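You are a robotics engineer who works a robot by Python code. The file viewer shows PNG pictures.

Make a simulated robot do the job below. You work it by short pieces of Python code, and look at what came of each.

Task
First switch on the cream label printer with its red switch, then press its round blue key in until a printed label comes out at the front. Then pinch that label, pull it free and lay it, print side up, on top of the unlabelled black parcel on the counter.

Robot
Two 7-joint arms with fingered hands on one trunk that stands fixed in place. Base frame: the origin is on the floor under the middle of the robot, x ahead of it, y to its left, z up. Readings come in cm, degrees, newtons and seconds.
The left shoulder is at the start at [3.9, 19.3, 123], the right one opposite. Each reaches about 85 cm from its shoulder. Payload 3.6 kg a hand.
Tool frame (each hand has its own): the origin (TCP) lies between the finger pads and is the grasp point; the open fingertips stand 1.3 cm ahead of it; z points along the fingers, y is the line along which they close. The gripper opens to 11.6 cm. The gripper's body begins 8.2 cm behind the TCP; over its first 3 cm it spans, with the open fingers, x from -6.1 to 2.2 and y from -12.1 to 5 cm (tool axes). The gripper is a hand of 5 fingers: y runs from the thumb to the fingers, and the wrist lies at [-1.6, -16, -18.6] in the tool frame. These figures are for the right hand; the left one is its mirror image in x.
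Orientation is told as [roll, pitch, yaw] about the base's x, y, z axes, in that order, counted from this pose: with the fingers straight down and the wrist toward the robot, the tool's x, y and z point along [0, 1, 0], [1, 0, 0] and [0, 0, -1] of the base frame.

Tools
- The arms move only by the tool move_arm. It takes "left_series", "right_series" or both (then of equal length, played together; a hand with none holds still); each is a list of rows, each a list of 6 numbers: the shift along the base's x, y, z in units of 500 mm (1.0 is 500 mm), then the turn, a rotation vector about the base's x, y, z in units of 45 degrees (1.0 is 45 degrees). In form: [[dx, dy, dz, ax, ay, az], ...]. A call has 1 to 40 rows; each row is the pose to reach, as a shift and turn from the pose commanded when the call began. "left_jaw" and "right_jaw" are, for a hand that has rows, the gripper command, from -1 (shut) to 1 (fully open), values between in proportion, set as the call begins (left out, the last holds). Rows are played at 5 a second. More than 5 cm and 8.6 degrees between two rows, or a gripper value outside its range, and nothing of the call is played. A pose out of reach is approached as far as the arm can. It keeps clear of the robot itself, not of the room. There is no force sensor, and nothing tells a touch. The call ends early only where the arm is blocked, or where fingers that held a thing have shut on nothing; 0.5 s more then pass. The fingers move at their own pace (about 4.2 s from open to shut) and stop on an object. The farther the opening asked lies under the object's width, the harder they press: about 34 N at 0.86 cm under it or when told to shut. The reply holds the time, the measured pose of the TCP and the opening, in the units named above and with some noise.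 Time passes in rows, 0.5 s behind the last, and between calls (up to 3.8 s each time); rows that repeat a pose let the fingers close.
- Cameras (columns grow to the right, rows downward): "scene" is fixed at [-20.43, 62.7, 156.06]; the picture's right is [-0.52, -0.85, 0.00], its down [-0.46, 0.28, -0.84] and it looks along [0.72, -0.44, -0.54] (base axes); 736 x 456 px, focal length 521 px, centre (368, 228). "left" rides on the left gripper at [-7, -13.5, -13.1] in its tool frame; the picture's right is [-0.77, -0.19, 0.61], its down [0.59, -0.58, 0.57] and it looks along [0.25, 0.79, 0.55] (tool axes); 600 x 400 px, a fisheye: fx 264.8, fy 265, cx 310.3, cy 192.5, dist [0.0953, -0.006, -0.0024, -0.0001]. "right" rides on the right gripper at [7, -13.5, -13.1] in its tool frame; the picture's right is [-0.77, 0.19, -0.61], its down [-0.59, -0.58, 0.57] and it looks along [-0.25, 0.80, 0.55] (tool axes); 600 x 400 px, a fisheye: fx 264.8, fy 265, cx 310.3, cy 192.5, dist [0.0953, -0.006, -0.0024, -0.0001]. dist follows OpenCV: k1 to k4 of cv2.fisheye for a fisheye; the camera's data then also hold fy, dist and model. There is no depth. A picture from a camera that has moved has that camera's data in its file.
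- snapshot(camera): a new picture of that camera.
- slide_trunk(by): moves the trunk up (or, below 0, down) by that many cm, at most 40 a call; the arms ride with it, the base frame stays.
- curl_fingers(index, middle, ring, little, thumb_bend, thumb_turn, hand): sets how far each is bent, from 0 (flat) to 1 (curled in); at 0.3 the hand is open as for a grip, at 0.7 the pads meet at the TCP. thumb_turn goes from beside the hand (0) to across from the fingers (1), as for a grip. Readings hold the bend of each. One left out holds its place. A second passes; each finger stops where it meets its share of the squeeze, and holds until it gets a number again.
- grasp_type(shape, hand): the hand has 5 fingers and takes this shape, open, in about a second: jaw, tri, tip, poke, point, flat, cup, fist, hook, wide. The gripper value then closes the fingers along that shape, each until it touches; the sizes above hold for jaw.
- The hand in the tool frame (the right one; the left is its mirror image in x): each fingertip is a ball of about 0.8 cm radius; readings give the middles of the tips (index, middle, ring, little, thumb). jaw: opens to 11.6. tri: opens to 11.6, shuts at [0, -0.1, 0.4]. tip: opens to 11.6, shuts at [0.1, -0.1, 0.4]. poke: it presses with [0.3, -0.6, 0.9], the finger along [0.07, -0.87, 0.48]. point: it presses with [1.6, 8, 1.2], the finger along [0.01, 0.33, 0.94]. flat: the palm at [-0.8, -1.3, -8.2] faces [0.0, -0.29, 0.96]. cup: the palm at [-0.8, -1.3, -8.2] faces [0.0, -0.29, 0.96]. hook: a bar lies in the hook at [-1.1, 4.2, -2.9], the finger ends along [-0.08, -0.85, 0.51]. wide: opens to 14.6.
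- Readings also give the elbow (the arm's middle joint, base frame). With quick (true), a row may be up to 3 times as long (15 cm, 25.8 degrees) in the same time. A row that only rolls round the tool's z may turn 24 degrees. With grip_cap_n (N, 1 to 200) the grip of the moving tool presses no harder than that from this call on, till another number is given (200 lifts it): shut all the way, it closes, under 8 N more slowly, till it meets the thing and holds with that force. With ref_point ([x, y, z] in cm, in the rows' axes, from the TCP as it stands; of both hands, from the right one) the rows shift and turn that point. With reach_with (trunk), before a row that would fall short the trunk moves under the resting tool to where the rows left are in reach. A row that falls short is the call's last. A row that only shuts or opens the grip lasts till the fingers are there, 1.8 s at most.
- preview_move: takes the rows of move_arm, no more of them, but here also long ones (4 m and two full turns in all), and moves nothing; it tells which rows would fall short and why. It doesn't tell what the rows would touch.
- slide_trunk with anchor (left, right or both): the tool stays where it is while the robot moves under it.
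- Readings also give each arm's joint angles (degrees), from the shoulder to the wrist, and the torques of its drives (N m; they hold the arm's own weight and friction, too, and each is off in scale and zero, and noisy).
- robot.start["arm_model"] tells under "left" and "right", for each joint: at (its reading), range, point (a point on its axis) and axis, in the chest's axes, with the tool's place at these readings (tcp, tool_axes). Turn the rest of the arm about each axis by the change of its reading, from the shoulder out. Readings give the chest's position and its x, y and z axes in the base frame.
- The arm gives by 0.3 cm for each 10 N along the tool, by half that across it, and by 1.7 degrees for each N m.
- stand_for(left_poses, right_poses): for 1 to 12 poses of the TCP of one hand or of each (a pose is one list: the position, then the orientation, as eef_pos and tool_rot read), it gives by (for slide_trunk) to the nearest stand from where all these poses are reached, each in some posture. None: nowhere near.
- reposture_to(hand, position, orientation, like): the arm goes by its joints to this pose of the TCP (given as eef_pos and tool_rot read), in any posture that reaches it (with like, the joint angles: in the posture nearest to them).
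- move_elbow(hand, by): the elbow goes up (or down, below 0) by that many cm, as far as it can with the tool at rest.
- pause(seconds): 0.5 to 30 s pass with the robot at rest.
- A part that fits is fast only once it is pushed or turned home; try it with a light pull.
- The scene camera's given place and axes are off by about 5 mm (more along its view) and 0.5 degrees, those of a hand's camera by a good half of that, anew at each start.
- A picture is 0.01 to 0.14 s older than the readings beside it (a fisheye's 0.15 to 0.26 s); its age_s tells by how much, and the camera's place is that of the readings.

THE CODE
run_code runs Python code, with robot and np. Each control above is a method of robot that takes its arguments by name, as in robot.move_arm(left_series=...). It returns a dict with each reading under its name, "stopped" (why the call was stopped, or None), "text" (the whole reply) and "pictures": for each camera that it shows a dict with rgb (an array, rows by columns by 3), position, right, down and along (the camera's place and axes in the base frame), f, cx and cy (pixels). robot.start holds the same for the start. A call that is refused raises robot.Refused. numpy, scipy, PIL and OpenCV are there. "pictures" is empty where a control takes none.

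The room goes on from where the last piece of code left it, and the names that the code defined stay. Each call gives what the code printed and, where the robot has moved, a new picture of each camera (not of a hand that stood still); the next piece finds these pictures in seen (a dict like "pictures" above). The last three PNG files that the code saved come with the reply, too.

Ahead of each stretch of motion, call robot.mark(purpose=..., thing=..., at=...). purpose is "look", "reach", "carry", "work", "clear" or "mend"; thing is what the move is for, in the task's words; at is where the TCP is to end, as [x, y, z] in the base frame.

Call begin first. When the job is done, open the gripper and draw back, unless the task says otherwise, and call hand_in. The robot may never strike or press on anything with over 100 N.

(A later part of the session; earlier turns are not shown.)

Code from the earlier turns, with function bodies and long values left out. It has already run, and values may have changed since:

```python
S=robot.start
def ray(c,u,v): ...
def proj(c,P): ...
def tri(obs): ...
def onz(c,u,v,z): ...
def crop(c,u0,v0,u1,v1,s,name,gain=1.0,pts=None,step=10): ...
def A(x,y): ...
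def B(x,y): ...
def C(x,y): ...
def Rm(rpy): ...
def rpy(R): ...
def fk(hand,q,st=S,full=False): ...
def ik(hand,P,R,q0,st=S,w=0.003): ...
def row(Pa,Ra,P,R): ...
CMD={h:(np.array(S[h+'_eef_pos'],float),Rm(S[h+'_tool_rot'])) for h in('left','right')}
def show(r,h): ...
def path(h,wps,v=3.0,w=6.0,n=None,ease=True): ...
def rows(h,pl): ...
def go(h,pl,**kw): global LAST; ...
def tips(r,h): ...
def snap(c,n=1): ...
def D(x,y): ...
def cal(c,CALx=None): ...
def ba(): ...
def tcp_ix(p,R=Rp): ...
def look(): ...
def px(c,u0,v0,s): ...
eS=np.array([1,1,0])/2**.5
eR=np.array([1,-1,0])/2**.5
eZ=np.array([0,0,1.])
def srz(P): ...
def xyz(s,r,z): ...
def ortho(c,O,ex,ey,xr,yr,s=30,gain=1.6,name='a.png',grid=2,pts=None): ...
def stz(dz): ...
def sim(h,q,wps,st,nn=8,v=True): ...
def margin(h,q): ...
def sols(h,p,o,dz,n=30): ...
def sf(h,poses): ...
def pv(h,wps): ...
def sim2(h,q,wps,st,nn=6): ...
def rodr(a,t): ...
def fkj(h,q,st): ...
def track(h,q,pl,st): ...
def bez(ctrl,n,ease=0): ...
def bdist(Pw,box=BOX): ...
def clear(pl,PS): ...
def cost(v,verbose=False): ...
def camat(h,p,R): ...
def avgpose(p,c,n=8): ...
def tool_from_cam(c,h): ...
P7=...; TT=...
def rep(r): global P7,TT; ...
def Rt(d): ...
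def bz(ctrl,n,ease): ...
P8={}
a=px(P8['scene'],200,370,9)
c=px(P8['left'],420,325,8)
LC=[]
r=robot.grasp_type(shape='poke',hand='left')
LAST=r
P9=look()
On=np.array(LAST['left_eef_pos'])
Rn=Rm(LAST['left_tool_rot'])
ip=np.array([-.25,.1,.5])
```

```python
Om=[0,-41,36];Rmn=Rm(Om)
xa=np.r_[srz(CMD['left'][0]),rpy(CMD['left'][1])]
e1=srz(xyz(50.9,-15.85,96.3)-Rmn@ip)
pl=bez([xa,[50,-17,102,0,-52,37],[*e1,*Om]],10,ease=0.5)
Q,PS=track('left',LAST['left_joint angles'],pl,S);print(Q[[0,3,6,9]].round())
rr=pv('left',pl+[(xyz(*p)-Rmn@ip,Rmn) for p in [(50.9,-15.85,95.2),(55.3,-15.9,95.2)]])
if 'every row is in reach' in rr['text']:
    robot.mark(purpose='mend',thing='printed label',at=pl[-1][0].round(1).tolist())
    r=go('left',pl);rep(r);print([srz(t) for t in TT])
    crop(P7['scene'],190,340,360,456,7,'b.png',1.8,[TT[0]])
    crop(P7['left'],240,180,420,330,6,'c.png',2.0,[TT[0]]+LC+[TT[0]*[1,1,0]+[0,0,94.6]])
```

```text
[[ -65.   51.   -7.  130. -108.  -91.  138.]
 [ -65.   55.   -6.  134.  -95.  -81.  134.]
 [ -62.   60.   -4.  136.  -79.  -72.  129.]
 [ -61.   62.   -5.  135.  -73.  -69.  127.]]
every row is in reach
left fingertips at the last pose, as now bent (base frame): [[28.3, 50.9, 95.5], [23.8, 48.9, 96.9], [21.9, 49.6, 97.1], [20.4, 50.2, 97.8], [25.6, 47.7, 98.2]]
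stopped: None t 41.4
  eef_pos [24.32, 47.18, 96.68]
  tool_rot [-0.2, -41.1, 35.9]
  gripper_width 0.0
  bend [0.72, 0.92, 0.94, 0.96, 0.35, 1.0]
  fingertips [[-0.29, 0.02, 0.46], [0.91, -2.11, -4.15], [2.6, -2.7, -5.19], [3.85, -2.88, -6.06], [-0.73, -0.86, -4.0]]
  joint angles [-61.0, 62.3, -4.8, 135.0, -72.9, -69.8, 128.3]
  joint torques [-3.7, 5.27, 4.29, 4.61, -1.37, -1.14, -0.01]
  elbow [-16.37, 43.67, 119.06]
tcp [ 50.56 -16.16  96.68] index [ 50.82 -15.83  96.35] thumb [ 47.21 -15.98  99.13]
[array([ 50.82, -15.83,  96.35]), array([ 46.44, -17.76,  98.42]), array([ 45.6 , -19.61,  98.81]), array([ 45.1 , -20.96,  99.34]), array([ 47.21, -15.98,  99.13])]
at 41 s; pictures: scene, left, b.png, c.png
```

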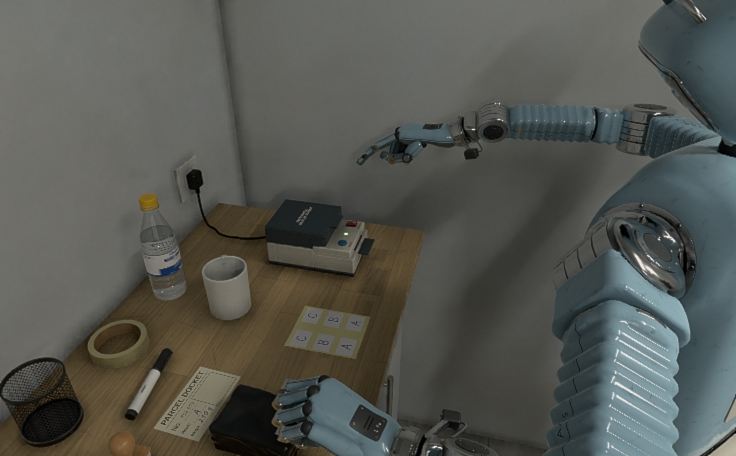

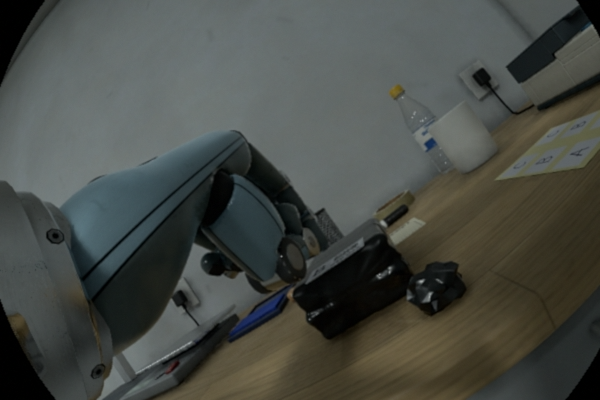

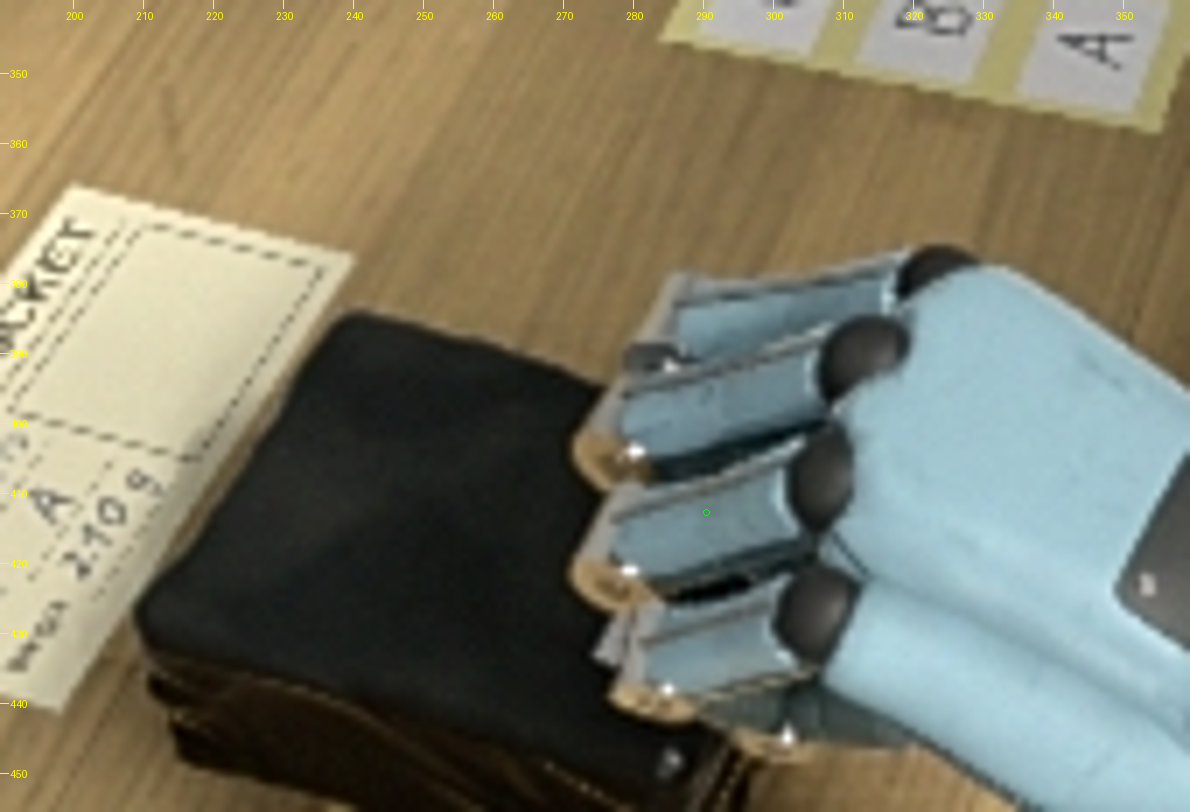

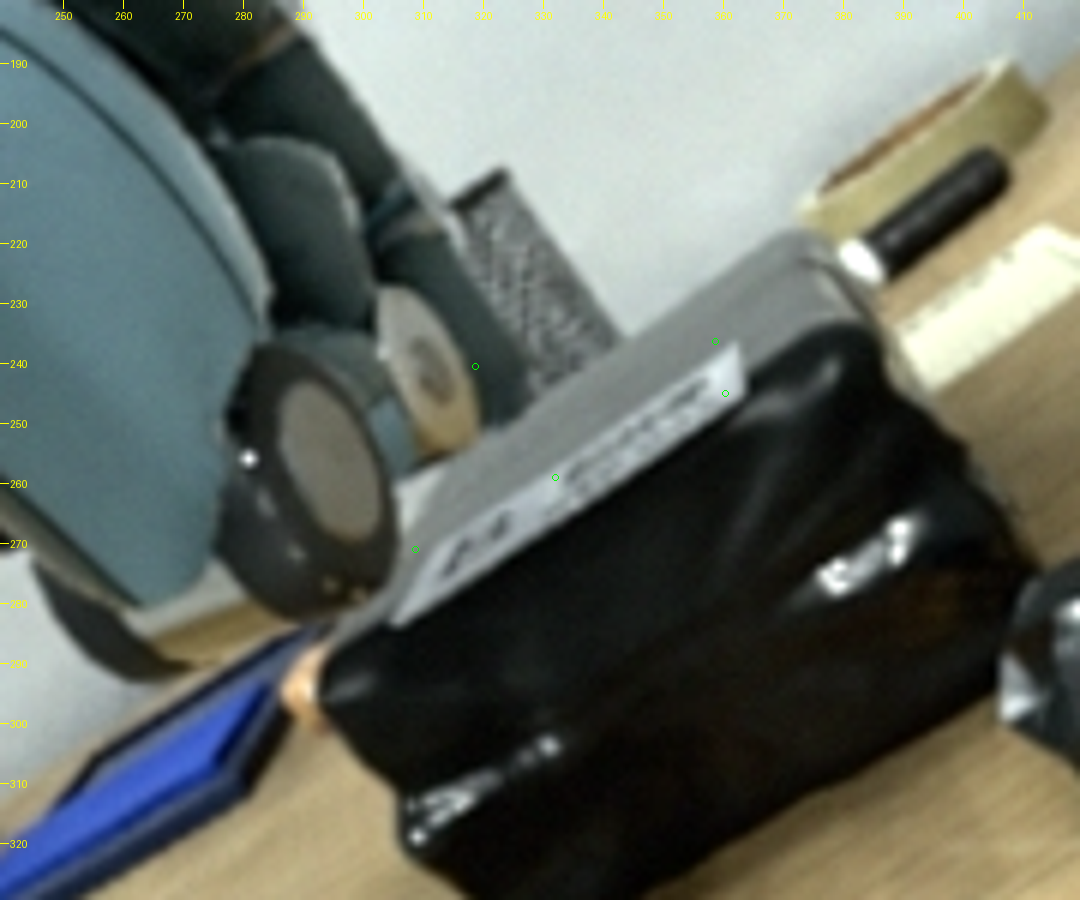

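```python
ip=np.array([-.29,.02,.46])
p0=srz(CMD['left'][0]+CMD['left'][1]@ip);print(p0)
Om2=np.array([0,-36,34.]);Rm2=Rm(Om2)
pl=[]
for f,dz,ds in [(.35,.25,.02),(.75,.6,.04),(1,.92,.05),(1,1.12,.05),(1,1.25,.05)]:
    R=Rm(np.array(Om)+(Om2-Om)*f);pl.append((xyz(p0[0]+ds,p0[1],p0[2]-dz)-R@ip,R))
rr=pv('left',pl+[(pl[-1][0]+4.3*eS,Rm2)])
if 'every row is in reach' in rr['text']:
    robot.mark(purpose='mend',thing='printed label',at=pl[-1][0].round(1).tolist())
    r=go('left',pl);rep(r);print('cmd',srz(pl[-1][0]))
    crop(P7['left'],260,190,400,310,8,'c.png',2.0,[TT[0]]+LC)
```

```text
[ 50.81 -15.82  96.28]
every row is in reach
left fingertips at the last pose, as now bent (base frame): [[27.8, 50.2, 95.1], [23.4, 48.8, 97.5], [21.6, 49.5, 98.0], [20.4, 50.1, 98.6], [25.2, 48.0, 98.1]]
stopped: None t 42.9
  eef_pos [24.23, 47.28, 95.72]
  tool_rot [-0.1, -36.1, 33.8]
  gripper_width 0.0
  bend [0.72, 0.92, 0.94, 0.96, 0.35, 1.0]
  fingertips [[-0.17, 0.09, 0.5], [0.86, -2.14, -4.11], [2.6, -2.7, -5.19], [3.85, -2.88, -6.06], [-0.73, -0.86, -4.0]]
  joint angles [-64.3, 65.6, -1.8, 135.6, -68.3, -66.2, 129.5]
  joint torques [-4.71, 4.34, 2.6, 2.77, -0.22, -0.3, -0.14]
  elbow [-15.54, 44.57, 120.78]
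tcp [ 50.57 -16.3   95.72] index [ 50.89 -16.06  95.37] thumb [ 47.43 -16.18  98.45]
cmd [ 50.63 -16.16  95.39]
at 43 s; pictures: scene, left, c.png
```

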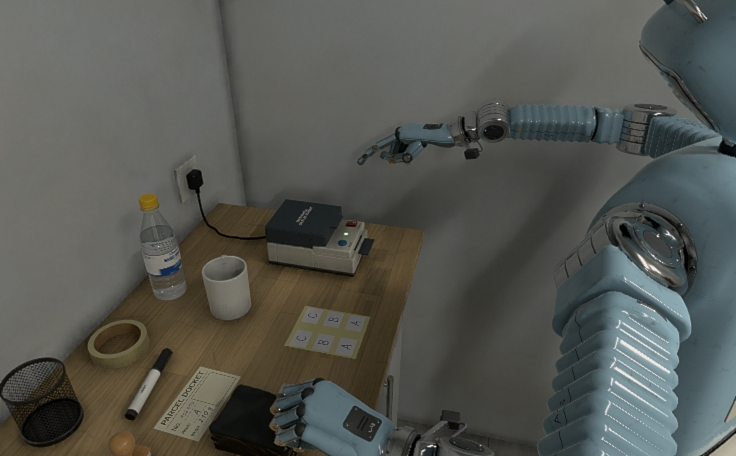

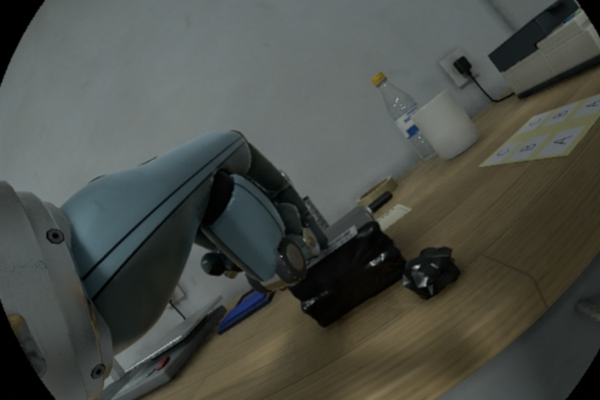

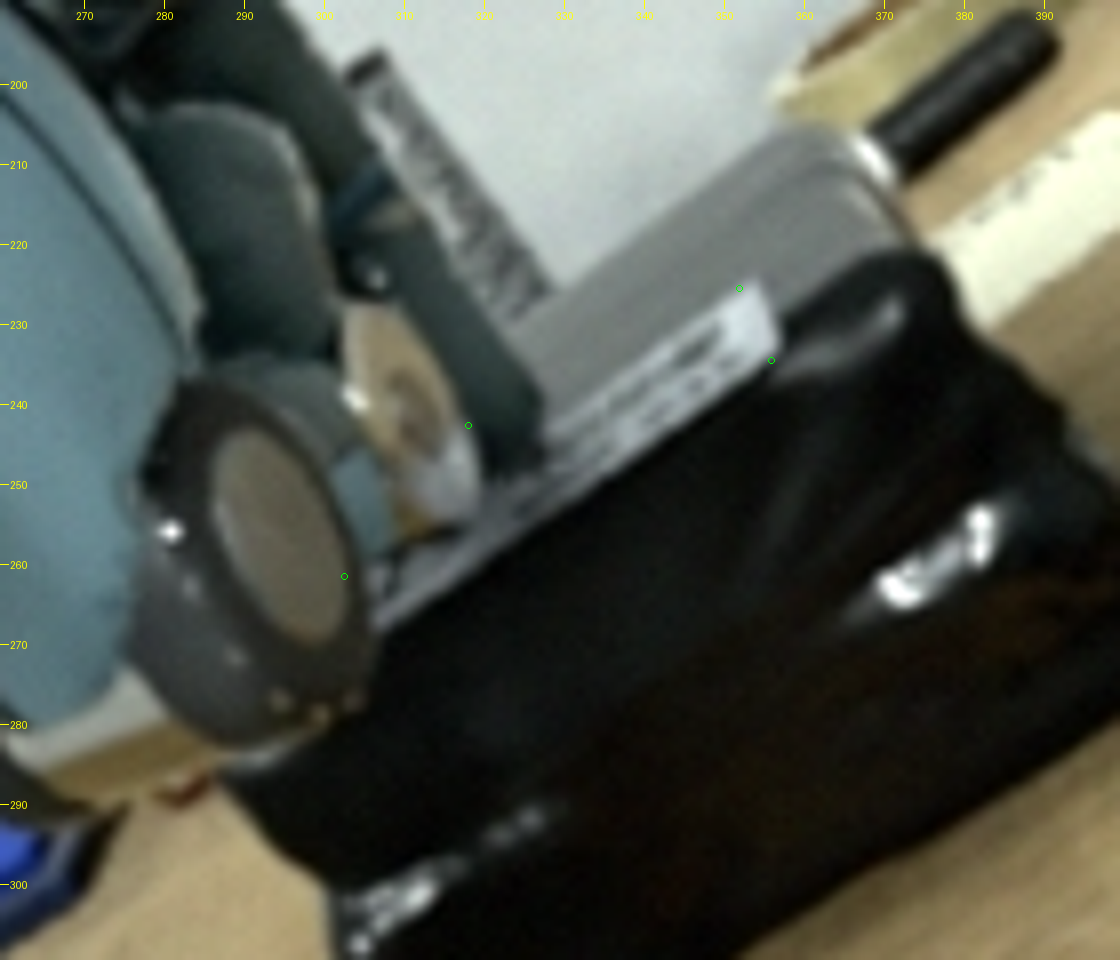

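```python
b0=CMD['left'][0].copy()
pl=[(b0+d*eS+h*eZ,Rm2) for d,h in [(.1,.12),(.4,.16),(.8,.16),(1.3,.16),(1.8,.16)]]
robot.mark(purpose='mend',thing='printed label',at=(b0+4*eS).round(1).tolist())
r=go('left',pl);rep(r);print('cmd',srz(pl[-1][0]))
crop(P7['scene'],190,340,360,456,7,'b.png',1.8,[TT[0]])
crop(P7['left'],260,190,400,310,8,'c.png',2.0,[TT[0]]+LC)
```

```text
stopped: None t 44.4
  eef_pos [25.58, 48.17, 95.75]
  tool_rot [-0.1, -36.0, 33.9]
  gripper_width 0.0
  bend [0.72, 0.92, 0.94, 0.96, 0.35, 1.0]
  fingertips [[-0.41, 0.03, 0.49], [1.06, -2.06, -4.18], [2.6, -2.7, -5.19], [3.85, -2.88, -6.06], [-0.73, -0.86, -4.0]]
  joint angles [-62.8, 67.5, -0.5, 134.3, -65.3, -65.6, 129.9]
  joint torques [-3.57, 4.87, 2.23, 1.86, -0.14, -0.07, -0.18]
  elbow [-14.76, 45.21, 121.05]
tcp [ 52.15 -15.97  95.75] index [ 52.38 -15.51  95.37] thumb [ 49.02 -15.85  98.48]
cmd [ 52.43 -16.16  95.55]
at 45 s; pictures: scene, left, b.png, c.png
```

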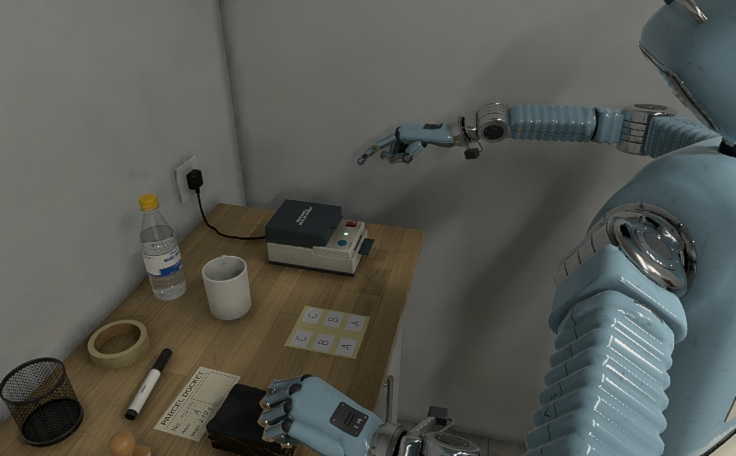

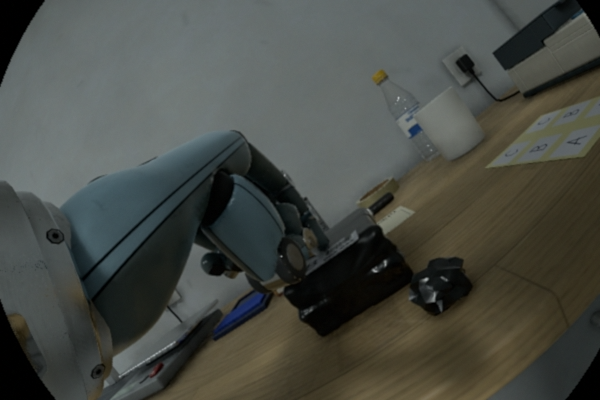

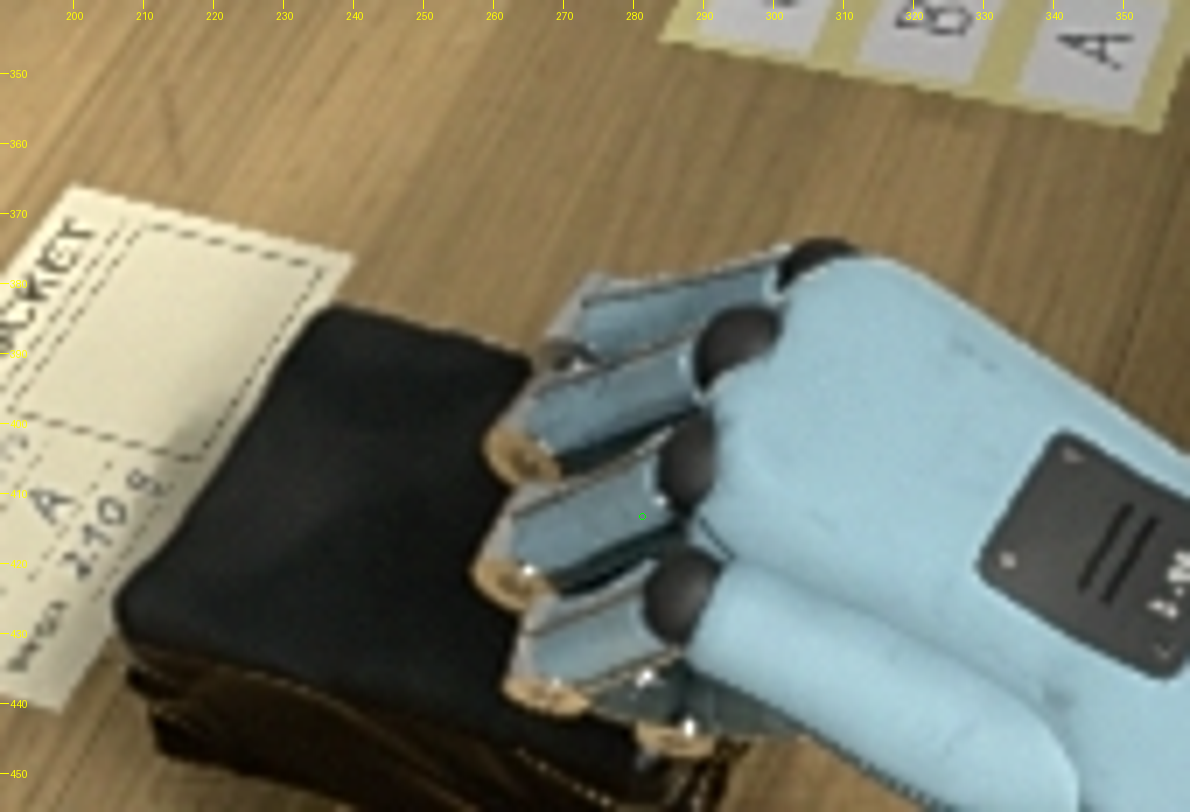

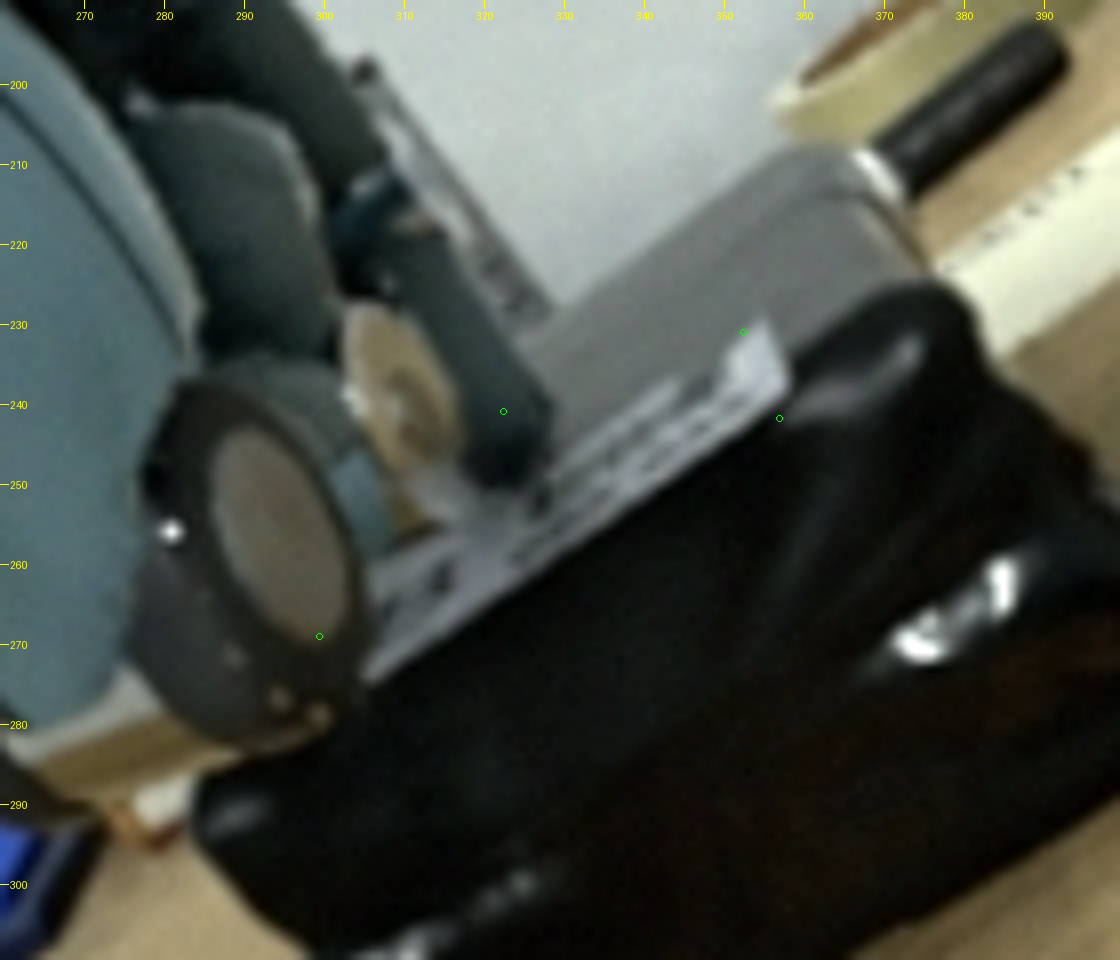

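```python
_,_,_,J=fkj('left',np.array(LAST['left_joint angles']),S)
t0=np.array([-3.7,5.27,4.29,4.61,-1.37,-1.14,-0.01])
for t1 in ([-4.71,4.34,2.6,2.77,-0.22,-0.3,-0.14],LAST['left_joint torques']):
    F=np.linalg.lstsq(J[:3].T/100,-(np.array(t1)-t0),rcond=None)[0];print('force on finger',srz(F))
def ixp(s,r_,z): return (xyz(s,r_,z)-Rm2@ip,Rm2)
print(srz(CMD['left'][0]+Rm2@ip))
pl=[ixp(*p) for p in [(52.5,-15.8,95.7),(52.1,-15.8,96.3),(50.9,-15.8,96.6),(49.5,-15.8,96.4),(48.6,-15.8,95.8),(48.4,-15.8,95.25),(48.45,-15.8,95.0)]]
rr=pv('left',pl+[ixp(53,-15.8,95.25)])
if 'every row is in reach' in rr['text']:
    robot.mark(purpose='mend',thing='printed label',at=pl[-1][0].round(1).tolist())
    r=go('left',pl);rep(r);print('cmd',srz(pl[-1][0]))
    crop(P7['scene'],190,340,360,456,7,'a.png',1.8,[TT[0]])
    ortho(P7['scene'],xyz(0,0,94.58),eR,eS,(-23,-8),(46,64),s=50,name='b.png',grid=1)
    crop(P7['left'],260,190,400,310,8,'c.png',2.0,[TT[0]]+LC)
```

```text
force on finger [-2.01  1.03  6.35]
force on finger [-7.08 -1.13 10.56]
[ 52.66 -15.82  95.19]
every row is in reach
left fingertips at the last pose, as now bent (base frame): [[26.3, 48.6, 95.2], [21.8, 47.3, 97.8], [20.1, 48.0, 98.2], [18.8, 48.6, 98.8], [23.7, 46.4, 98.3]]
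stopped: None t 46.4
  eef_pos [22.62, 45.62, 95.17]
  tool_rot [0.0, -35.9, 34.0]
  gripper_width 0.0
  bend [0.72, 0.93, 0.94, 0.96, 0.35, 1.0]
  fingertips [[-0.54, 0.0, 0.54], [1.4, -2.14, -4.1], [2.6, -2.7, -5.19], [3.85, -2.88, -6.06], [-0.73, -0.86, -4.0]]
  joint angles [-65.7, 46.0, 3.3, 137.0, -75.3, -49.9, 123.0]
  joint torques [-5.32, 4.58, 4.56, 5.7, -1.11, -0.86, 0.03]
  elbow [-21.95, 37.55, 117.33]
tcp [ 48.25 -16.26  95.17] index [ 48.46 -15.67  94.73] thumb [ 45.13 -16.13  97.91]
cmd [ 48.22 -16.14  95.36]
at 46 s; pictures: scene, left, a.png, b.png, c.png
```

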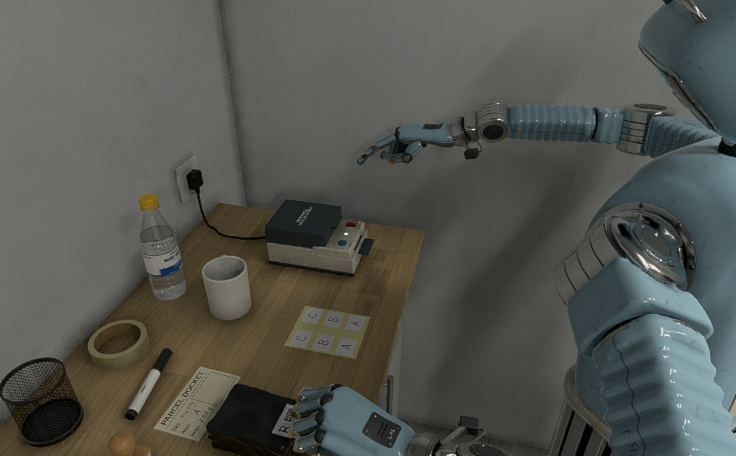

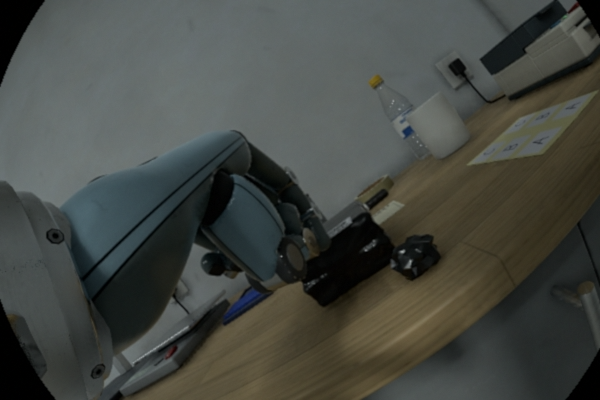

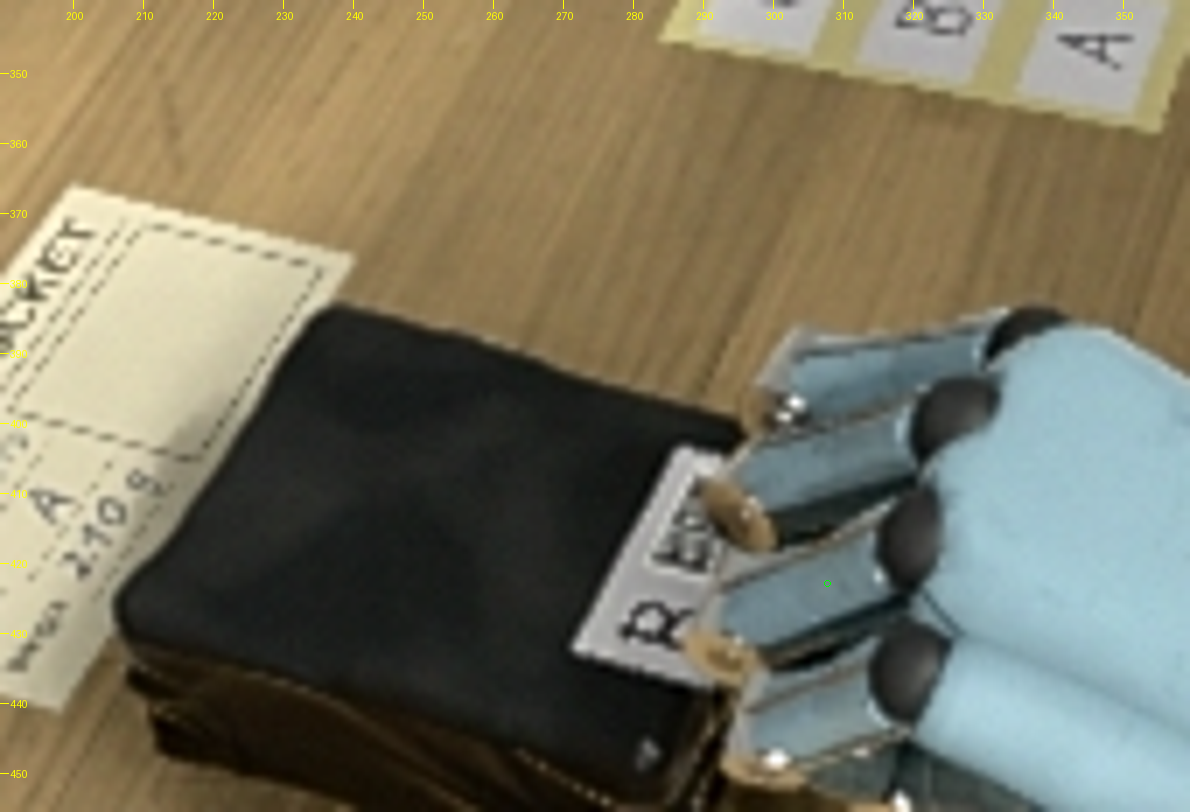

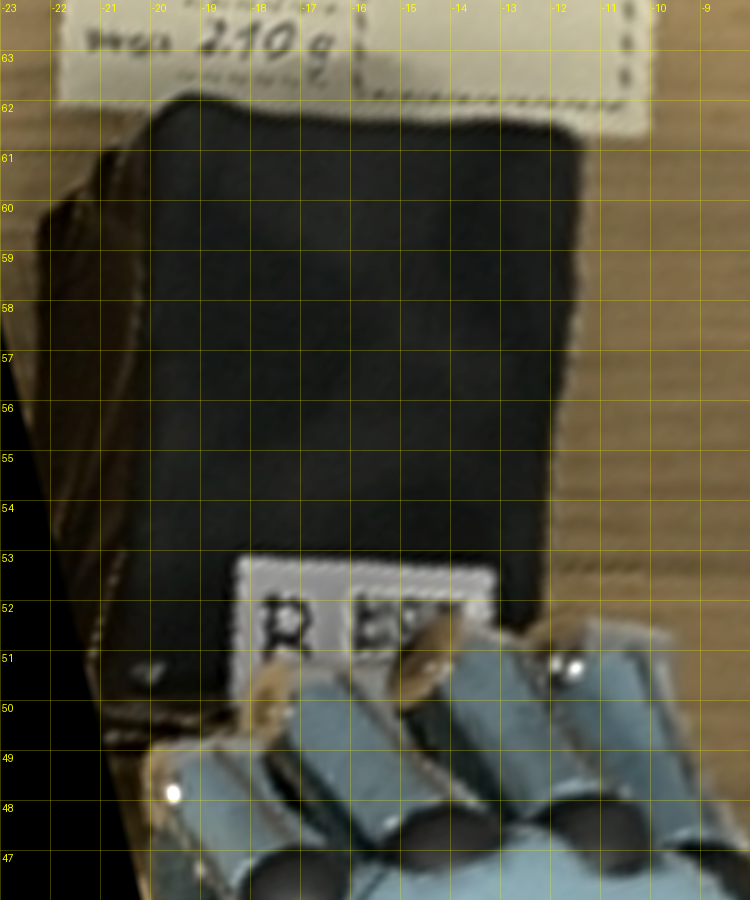

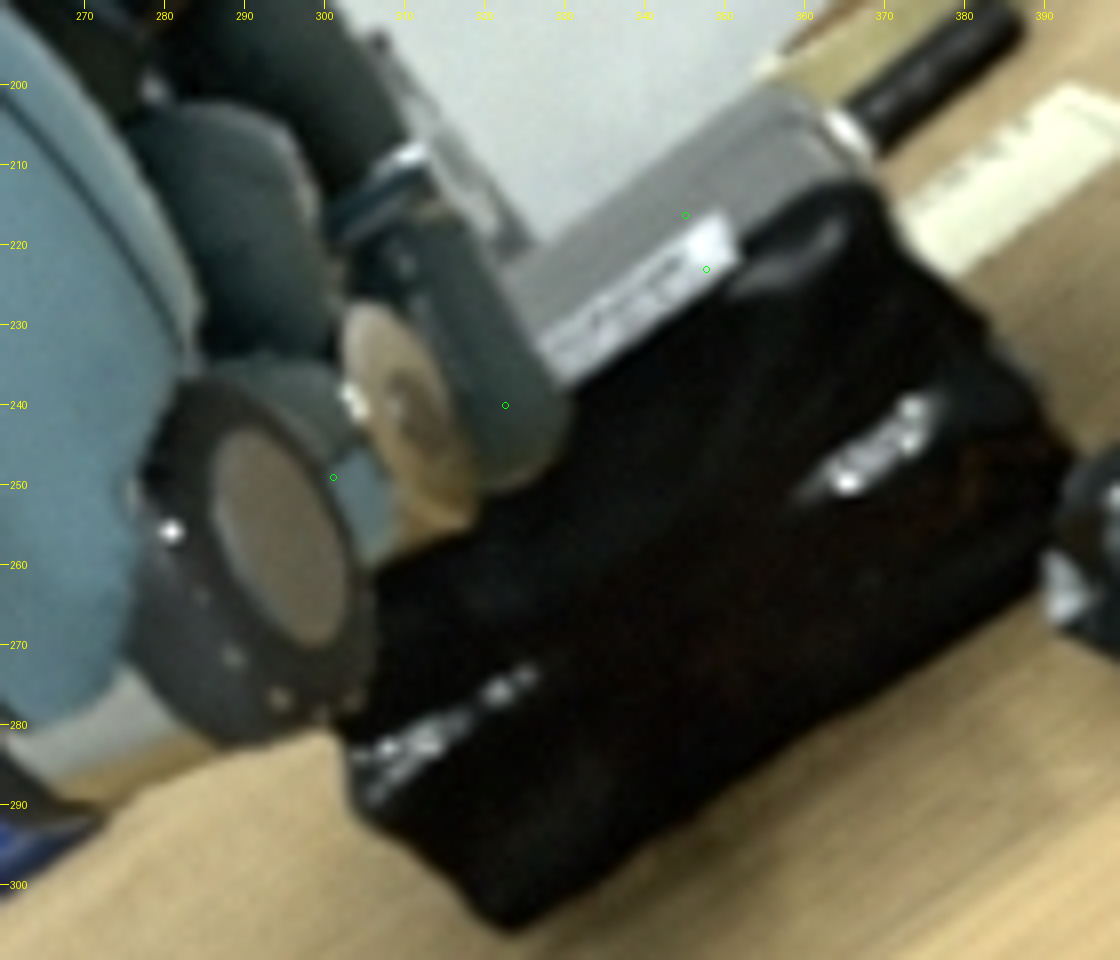

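```python
pl=[ixp(s,-15.93,z) for s,z in [(48.75,95.0),(49.05,95.03),(49.3,95.12),(49.55,95.24),(49.85,95.32),(50.2,95.33),(50.6,95.33),(51.0,95.33)]]
robot.mark(purpose='mend',thing='printed label',at=ixp(53,-15.9,95.33)[0].round(1).tolist())
r=go('left',pl);rep(r);print('cmd',srz(pl[-1][0]))
crop(P7['scene'],190,340,360,456,7,'a.png',1.8,[TT[0]])
ortho(P7['scene'],xyz(0,0,94.58),eR,eS,(-23,-8),(46,64),s=50,name='b.png',grid=1)
crop(P7['left'],260,190,400,310,8,'c.png',2.0,[TT[0]]+LC)
```

```text
stopped: None t 48.4
  eef_pos [24.25, 47.44, 95.82]
  tool_rot [0.0, -35.9, 34.0]
  gripper_width 0.0
  bend [0.72, 0.92, 0.94, 0.96, 0.35, 1.0]
  fingertips [[-0.56, 0.0, 0.51], [1.57, -2.1, -4.08], [2.74, -2.57, -5.02], [3.85, -2.88, -6.06], [-0.73, -0.86, -4.0]]
  joint angles [-63.8, 48.4, 6.9, 135.8, -69.4, -48.7, 121.5]
  joint torques [-4.64, 3.89, 3.7, 4.48, -0.92, -0.37, -0.06]
  elbow [-20.84, 38.86, 117.2]
tcp [ 50.69 -16.4   95.82] index [ 50.88 -15.79  95.41] thumb [ 47.57 -16.26  98.56]
cmd [ 50.77 -16.27  95.69]
at 48 s; pictures: scene, left, a.png, b.png, c.png
```

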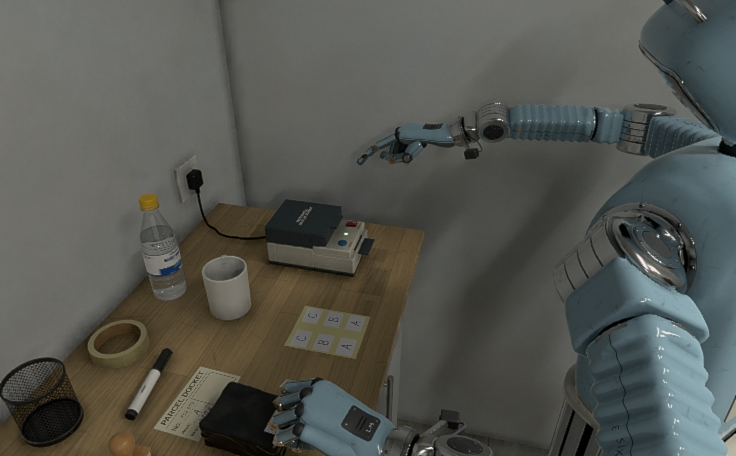

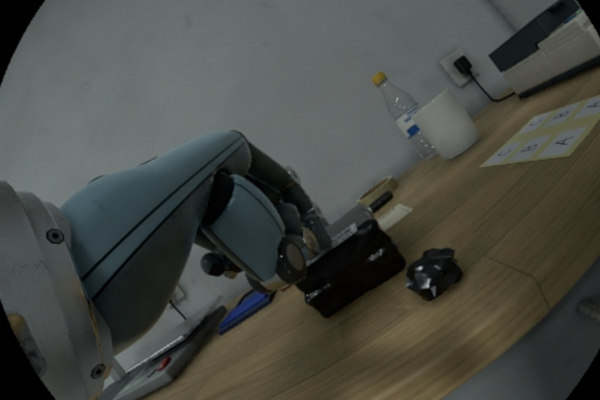

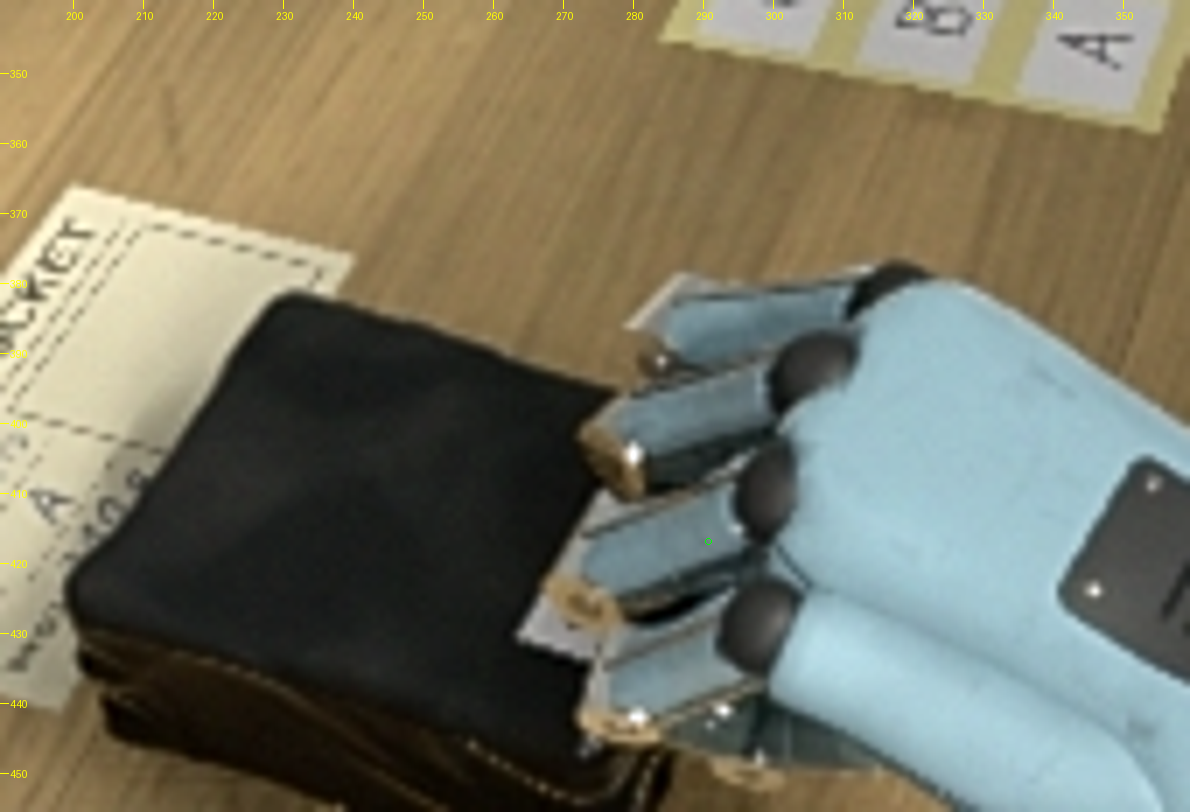

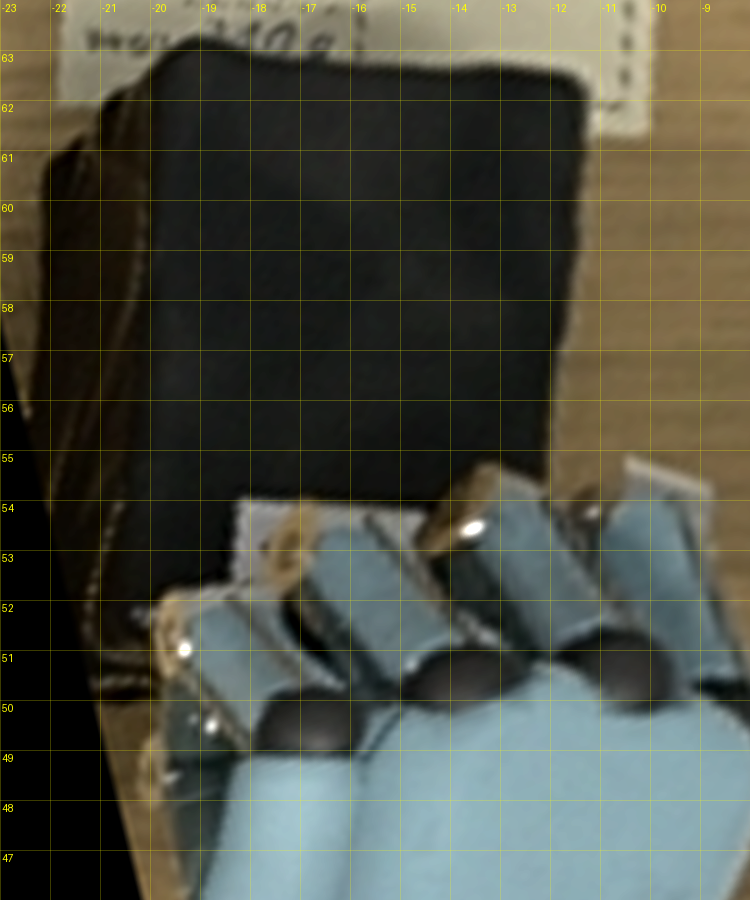

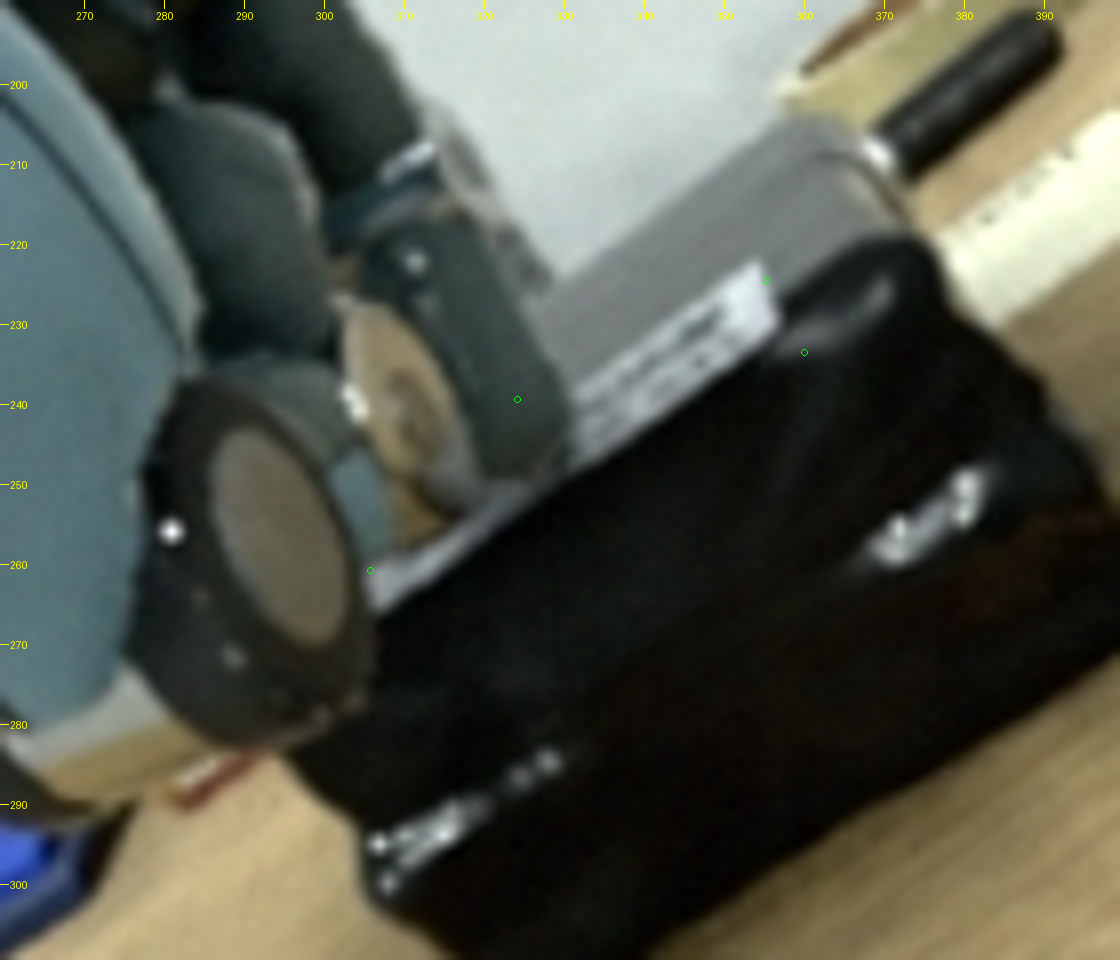

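```python
xa=np.r_[srz(CMD['left'][0]),Om2]
pl=bez([xa,[50.7,-16.3,102,0,-46,35],[46,-20,108,0,-74,39]],10,ease=0.5)
print([srz(p+R@ip) for p,R in pl[:4]],[srz(p+R@[0,-5.3,-4.8]) for p,R in pl[:4]])
rr=pv('left',pl)
if 'every row is in reach' in rr['text']:
    robot.mark(purpose='clear',thing='printed label',at=pl[-1][0].round(1).tolist())
    r=go('left',pl)
    r=robot.grasp_type(shape='jaw',hand='left')
    robot.mark(purpose='clear',thing='label printer',at=CMD['right'][0].round(1).tolist())
    r=robot.grasp_type(shape='jaw',hand='right');LAST=r
    rep(r)
    crop(P7['scene'],185,360,330,456,8,'a.png',1.8)
    ortho(P7['scene'],xyz(0,0,94.58),eR,eS,(-23,-8),(47,65),s=50,name='b.png',grid=1)
    crop(P7['left'],400,310,580,400,6,'c.png',2.0)
```

```text
[array([ 50.98, -15.94,  96.01]), array([ 50.93, -15.99,  96.91]), array([ 50.77, -16.13,  98.17]), array([ 50.43, -16.4 ,  99.8 ])] [array([ 43.75, -17.63,  96.99]), array([ 43.67, -17.66,  97.68]), array([ 43.47, -17.76,  98.6 ]), array([ 43.11, -17.98,  99.72])]
every row is in reach
left fingertips at the last pose, as now bent (base frame): [[19.1, 46.5, 107.9], [13.8, 45.1, 107.1], [12.3, 45.3, 106.9], [10.8, 45.5, 106.9], [15.6, 43.6, 108.3]]
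stopped: None t 50.8
  eef_pos [18.42, 46.59, 107.96]
  tool_rot [-0.4, -73.8, 39.2]
  gripper_width 0.0
  bend [0.72, 0.93, 0.94, 0.96, 0.35, 1.0]
  fingertips [[-0.59, 0.1, 0.51], [1.7, -2.15, -4.2], [2.82, -2.63, -5.11], [3.9, -2.89, -5.97], [-0.73, -0.86, -4.0]]
  joint angles [-64.4, 35.6, 4.0, 130.8, -113.1, -72.5, 143.5]
  joint torques [-6.4, 4.88, 4.16, 5.25, -0.83, -1.26, -0.02]
  elbow [-23.66, 32.96, 114.2]
tcp [ 46.01 -19.92 107.93] index [ 48.21 -18.77 114.1 ] thumb [ 44.57 -20.06 101.49]
at 53 s; pictures: scene, right, left, a.png, b.png, c.png
```

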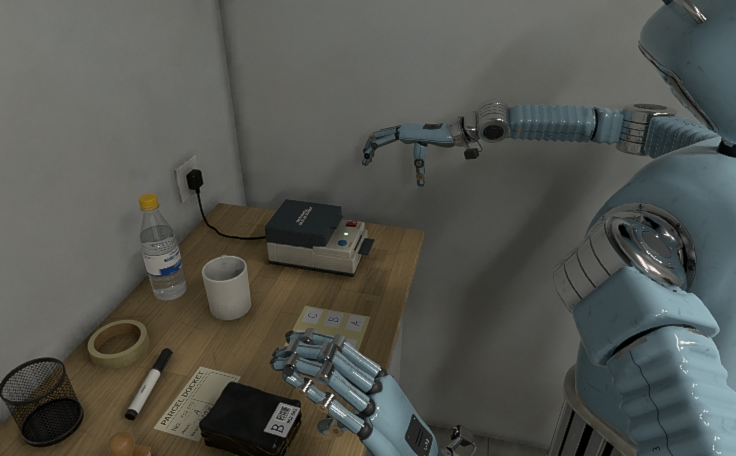

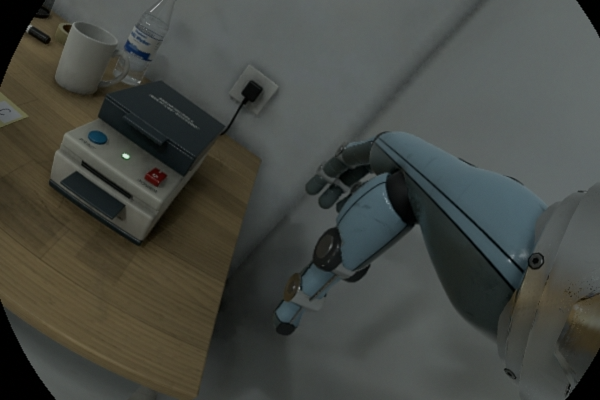

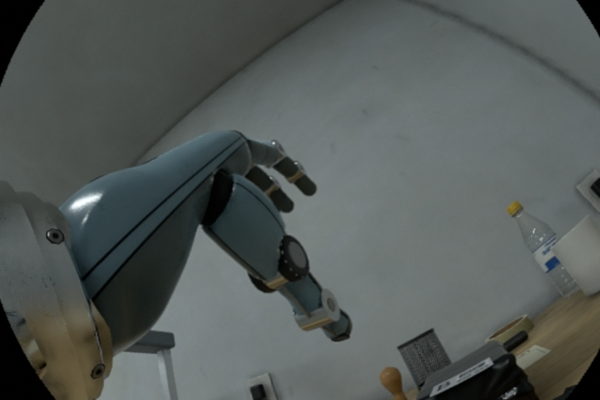

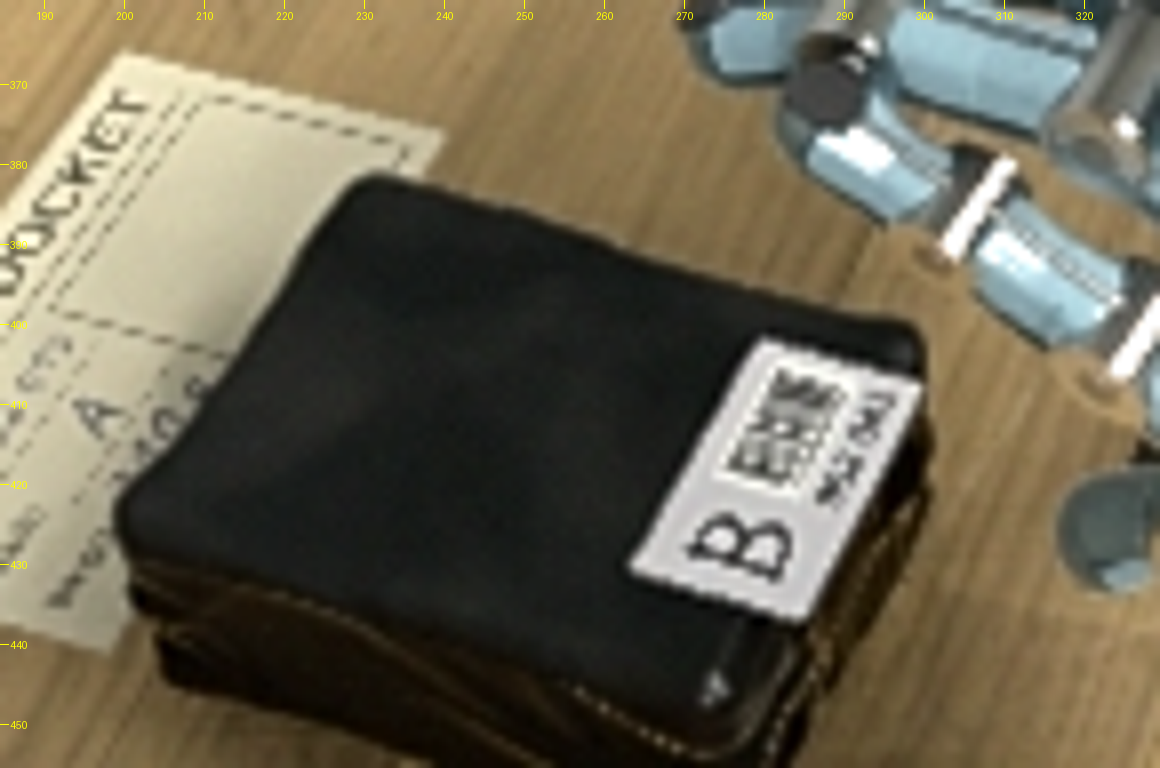

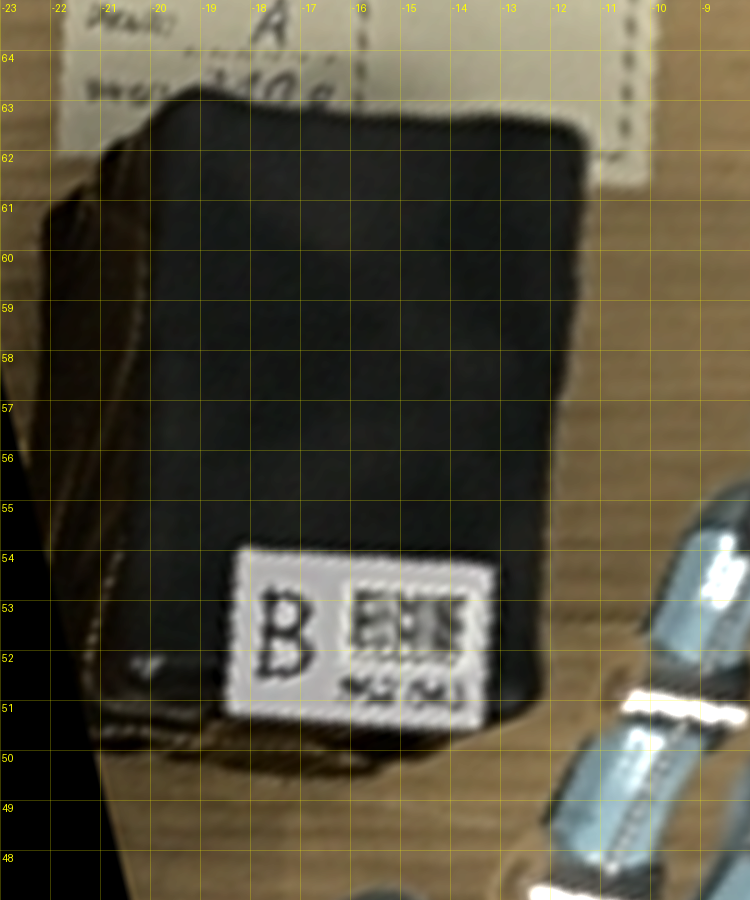

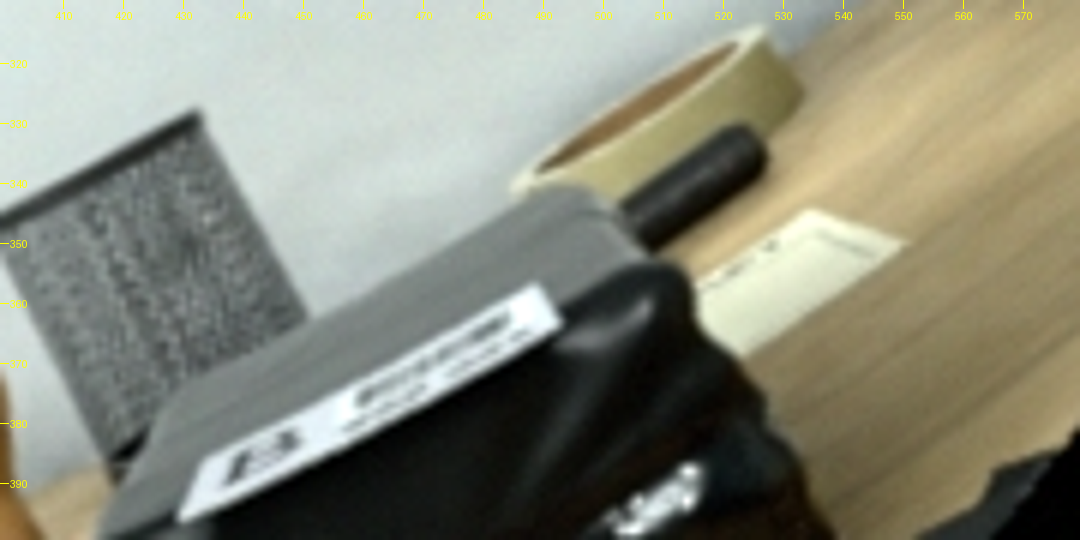

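Request:
hand_in()

```text
Handed in.
```

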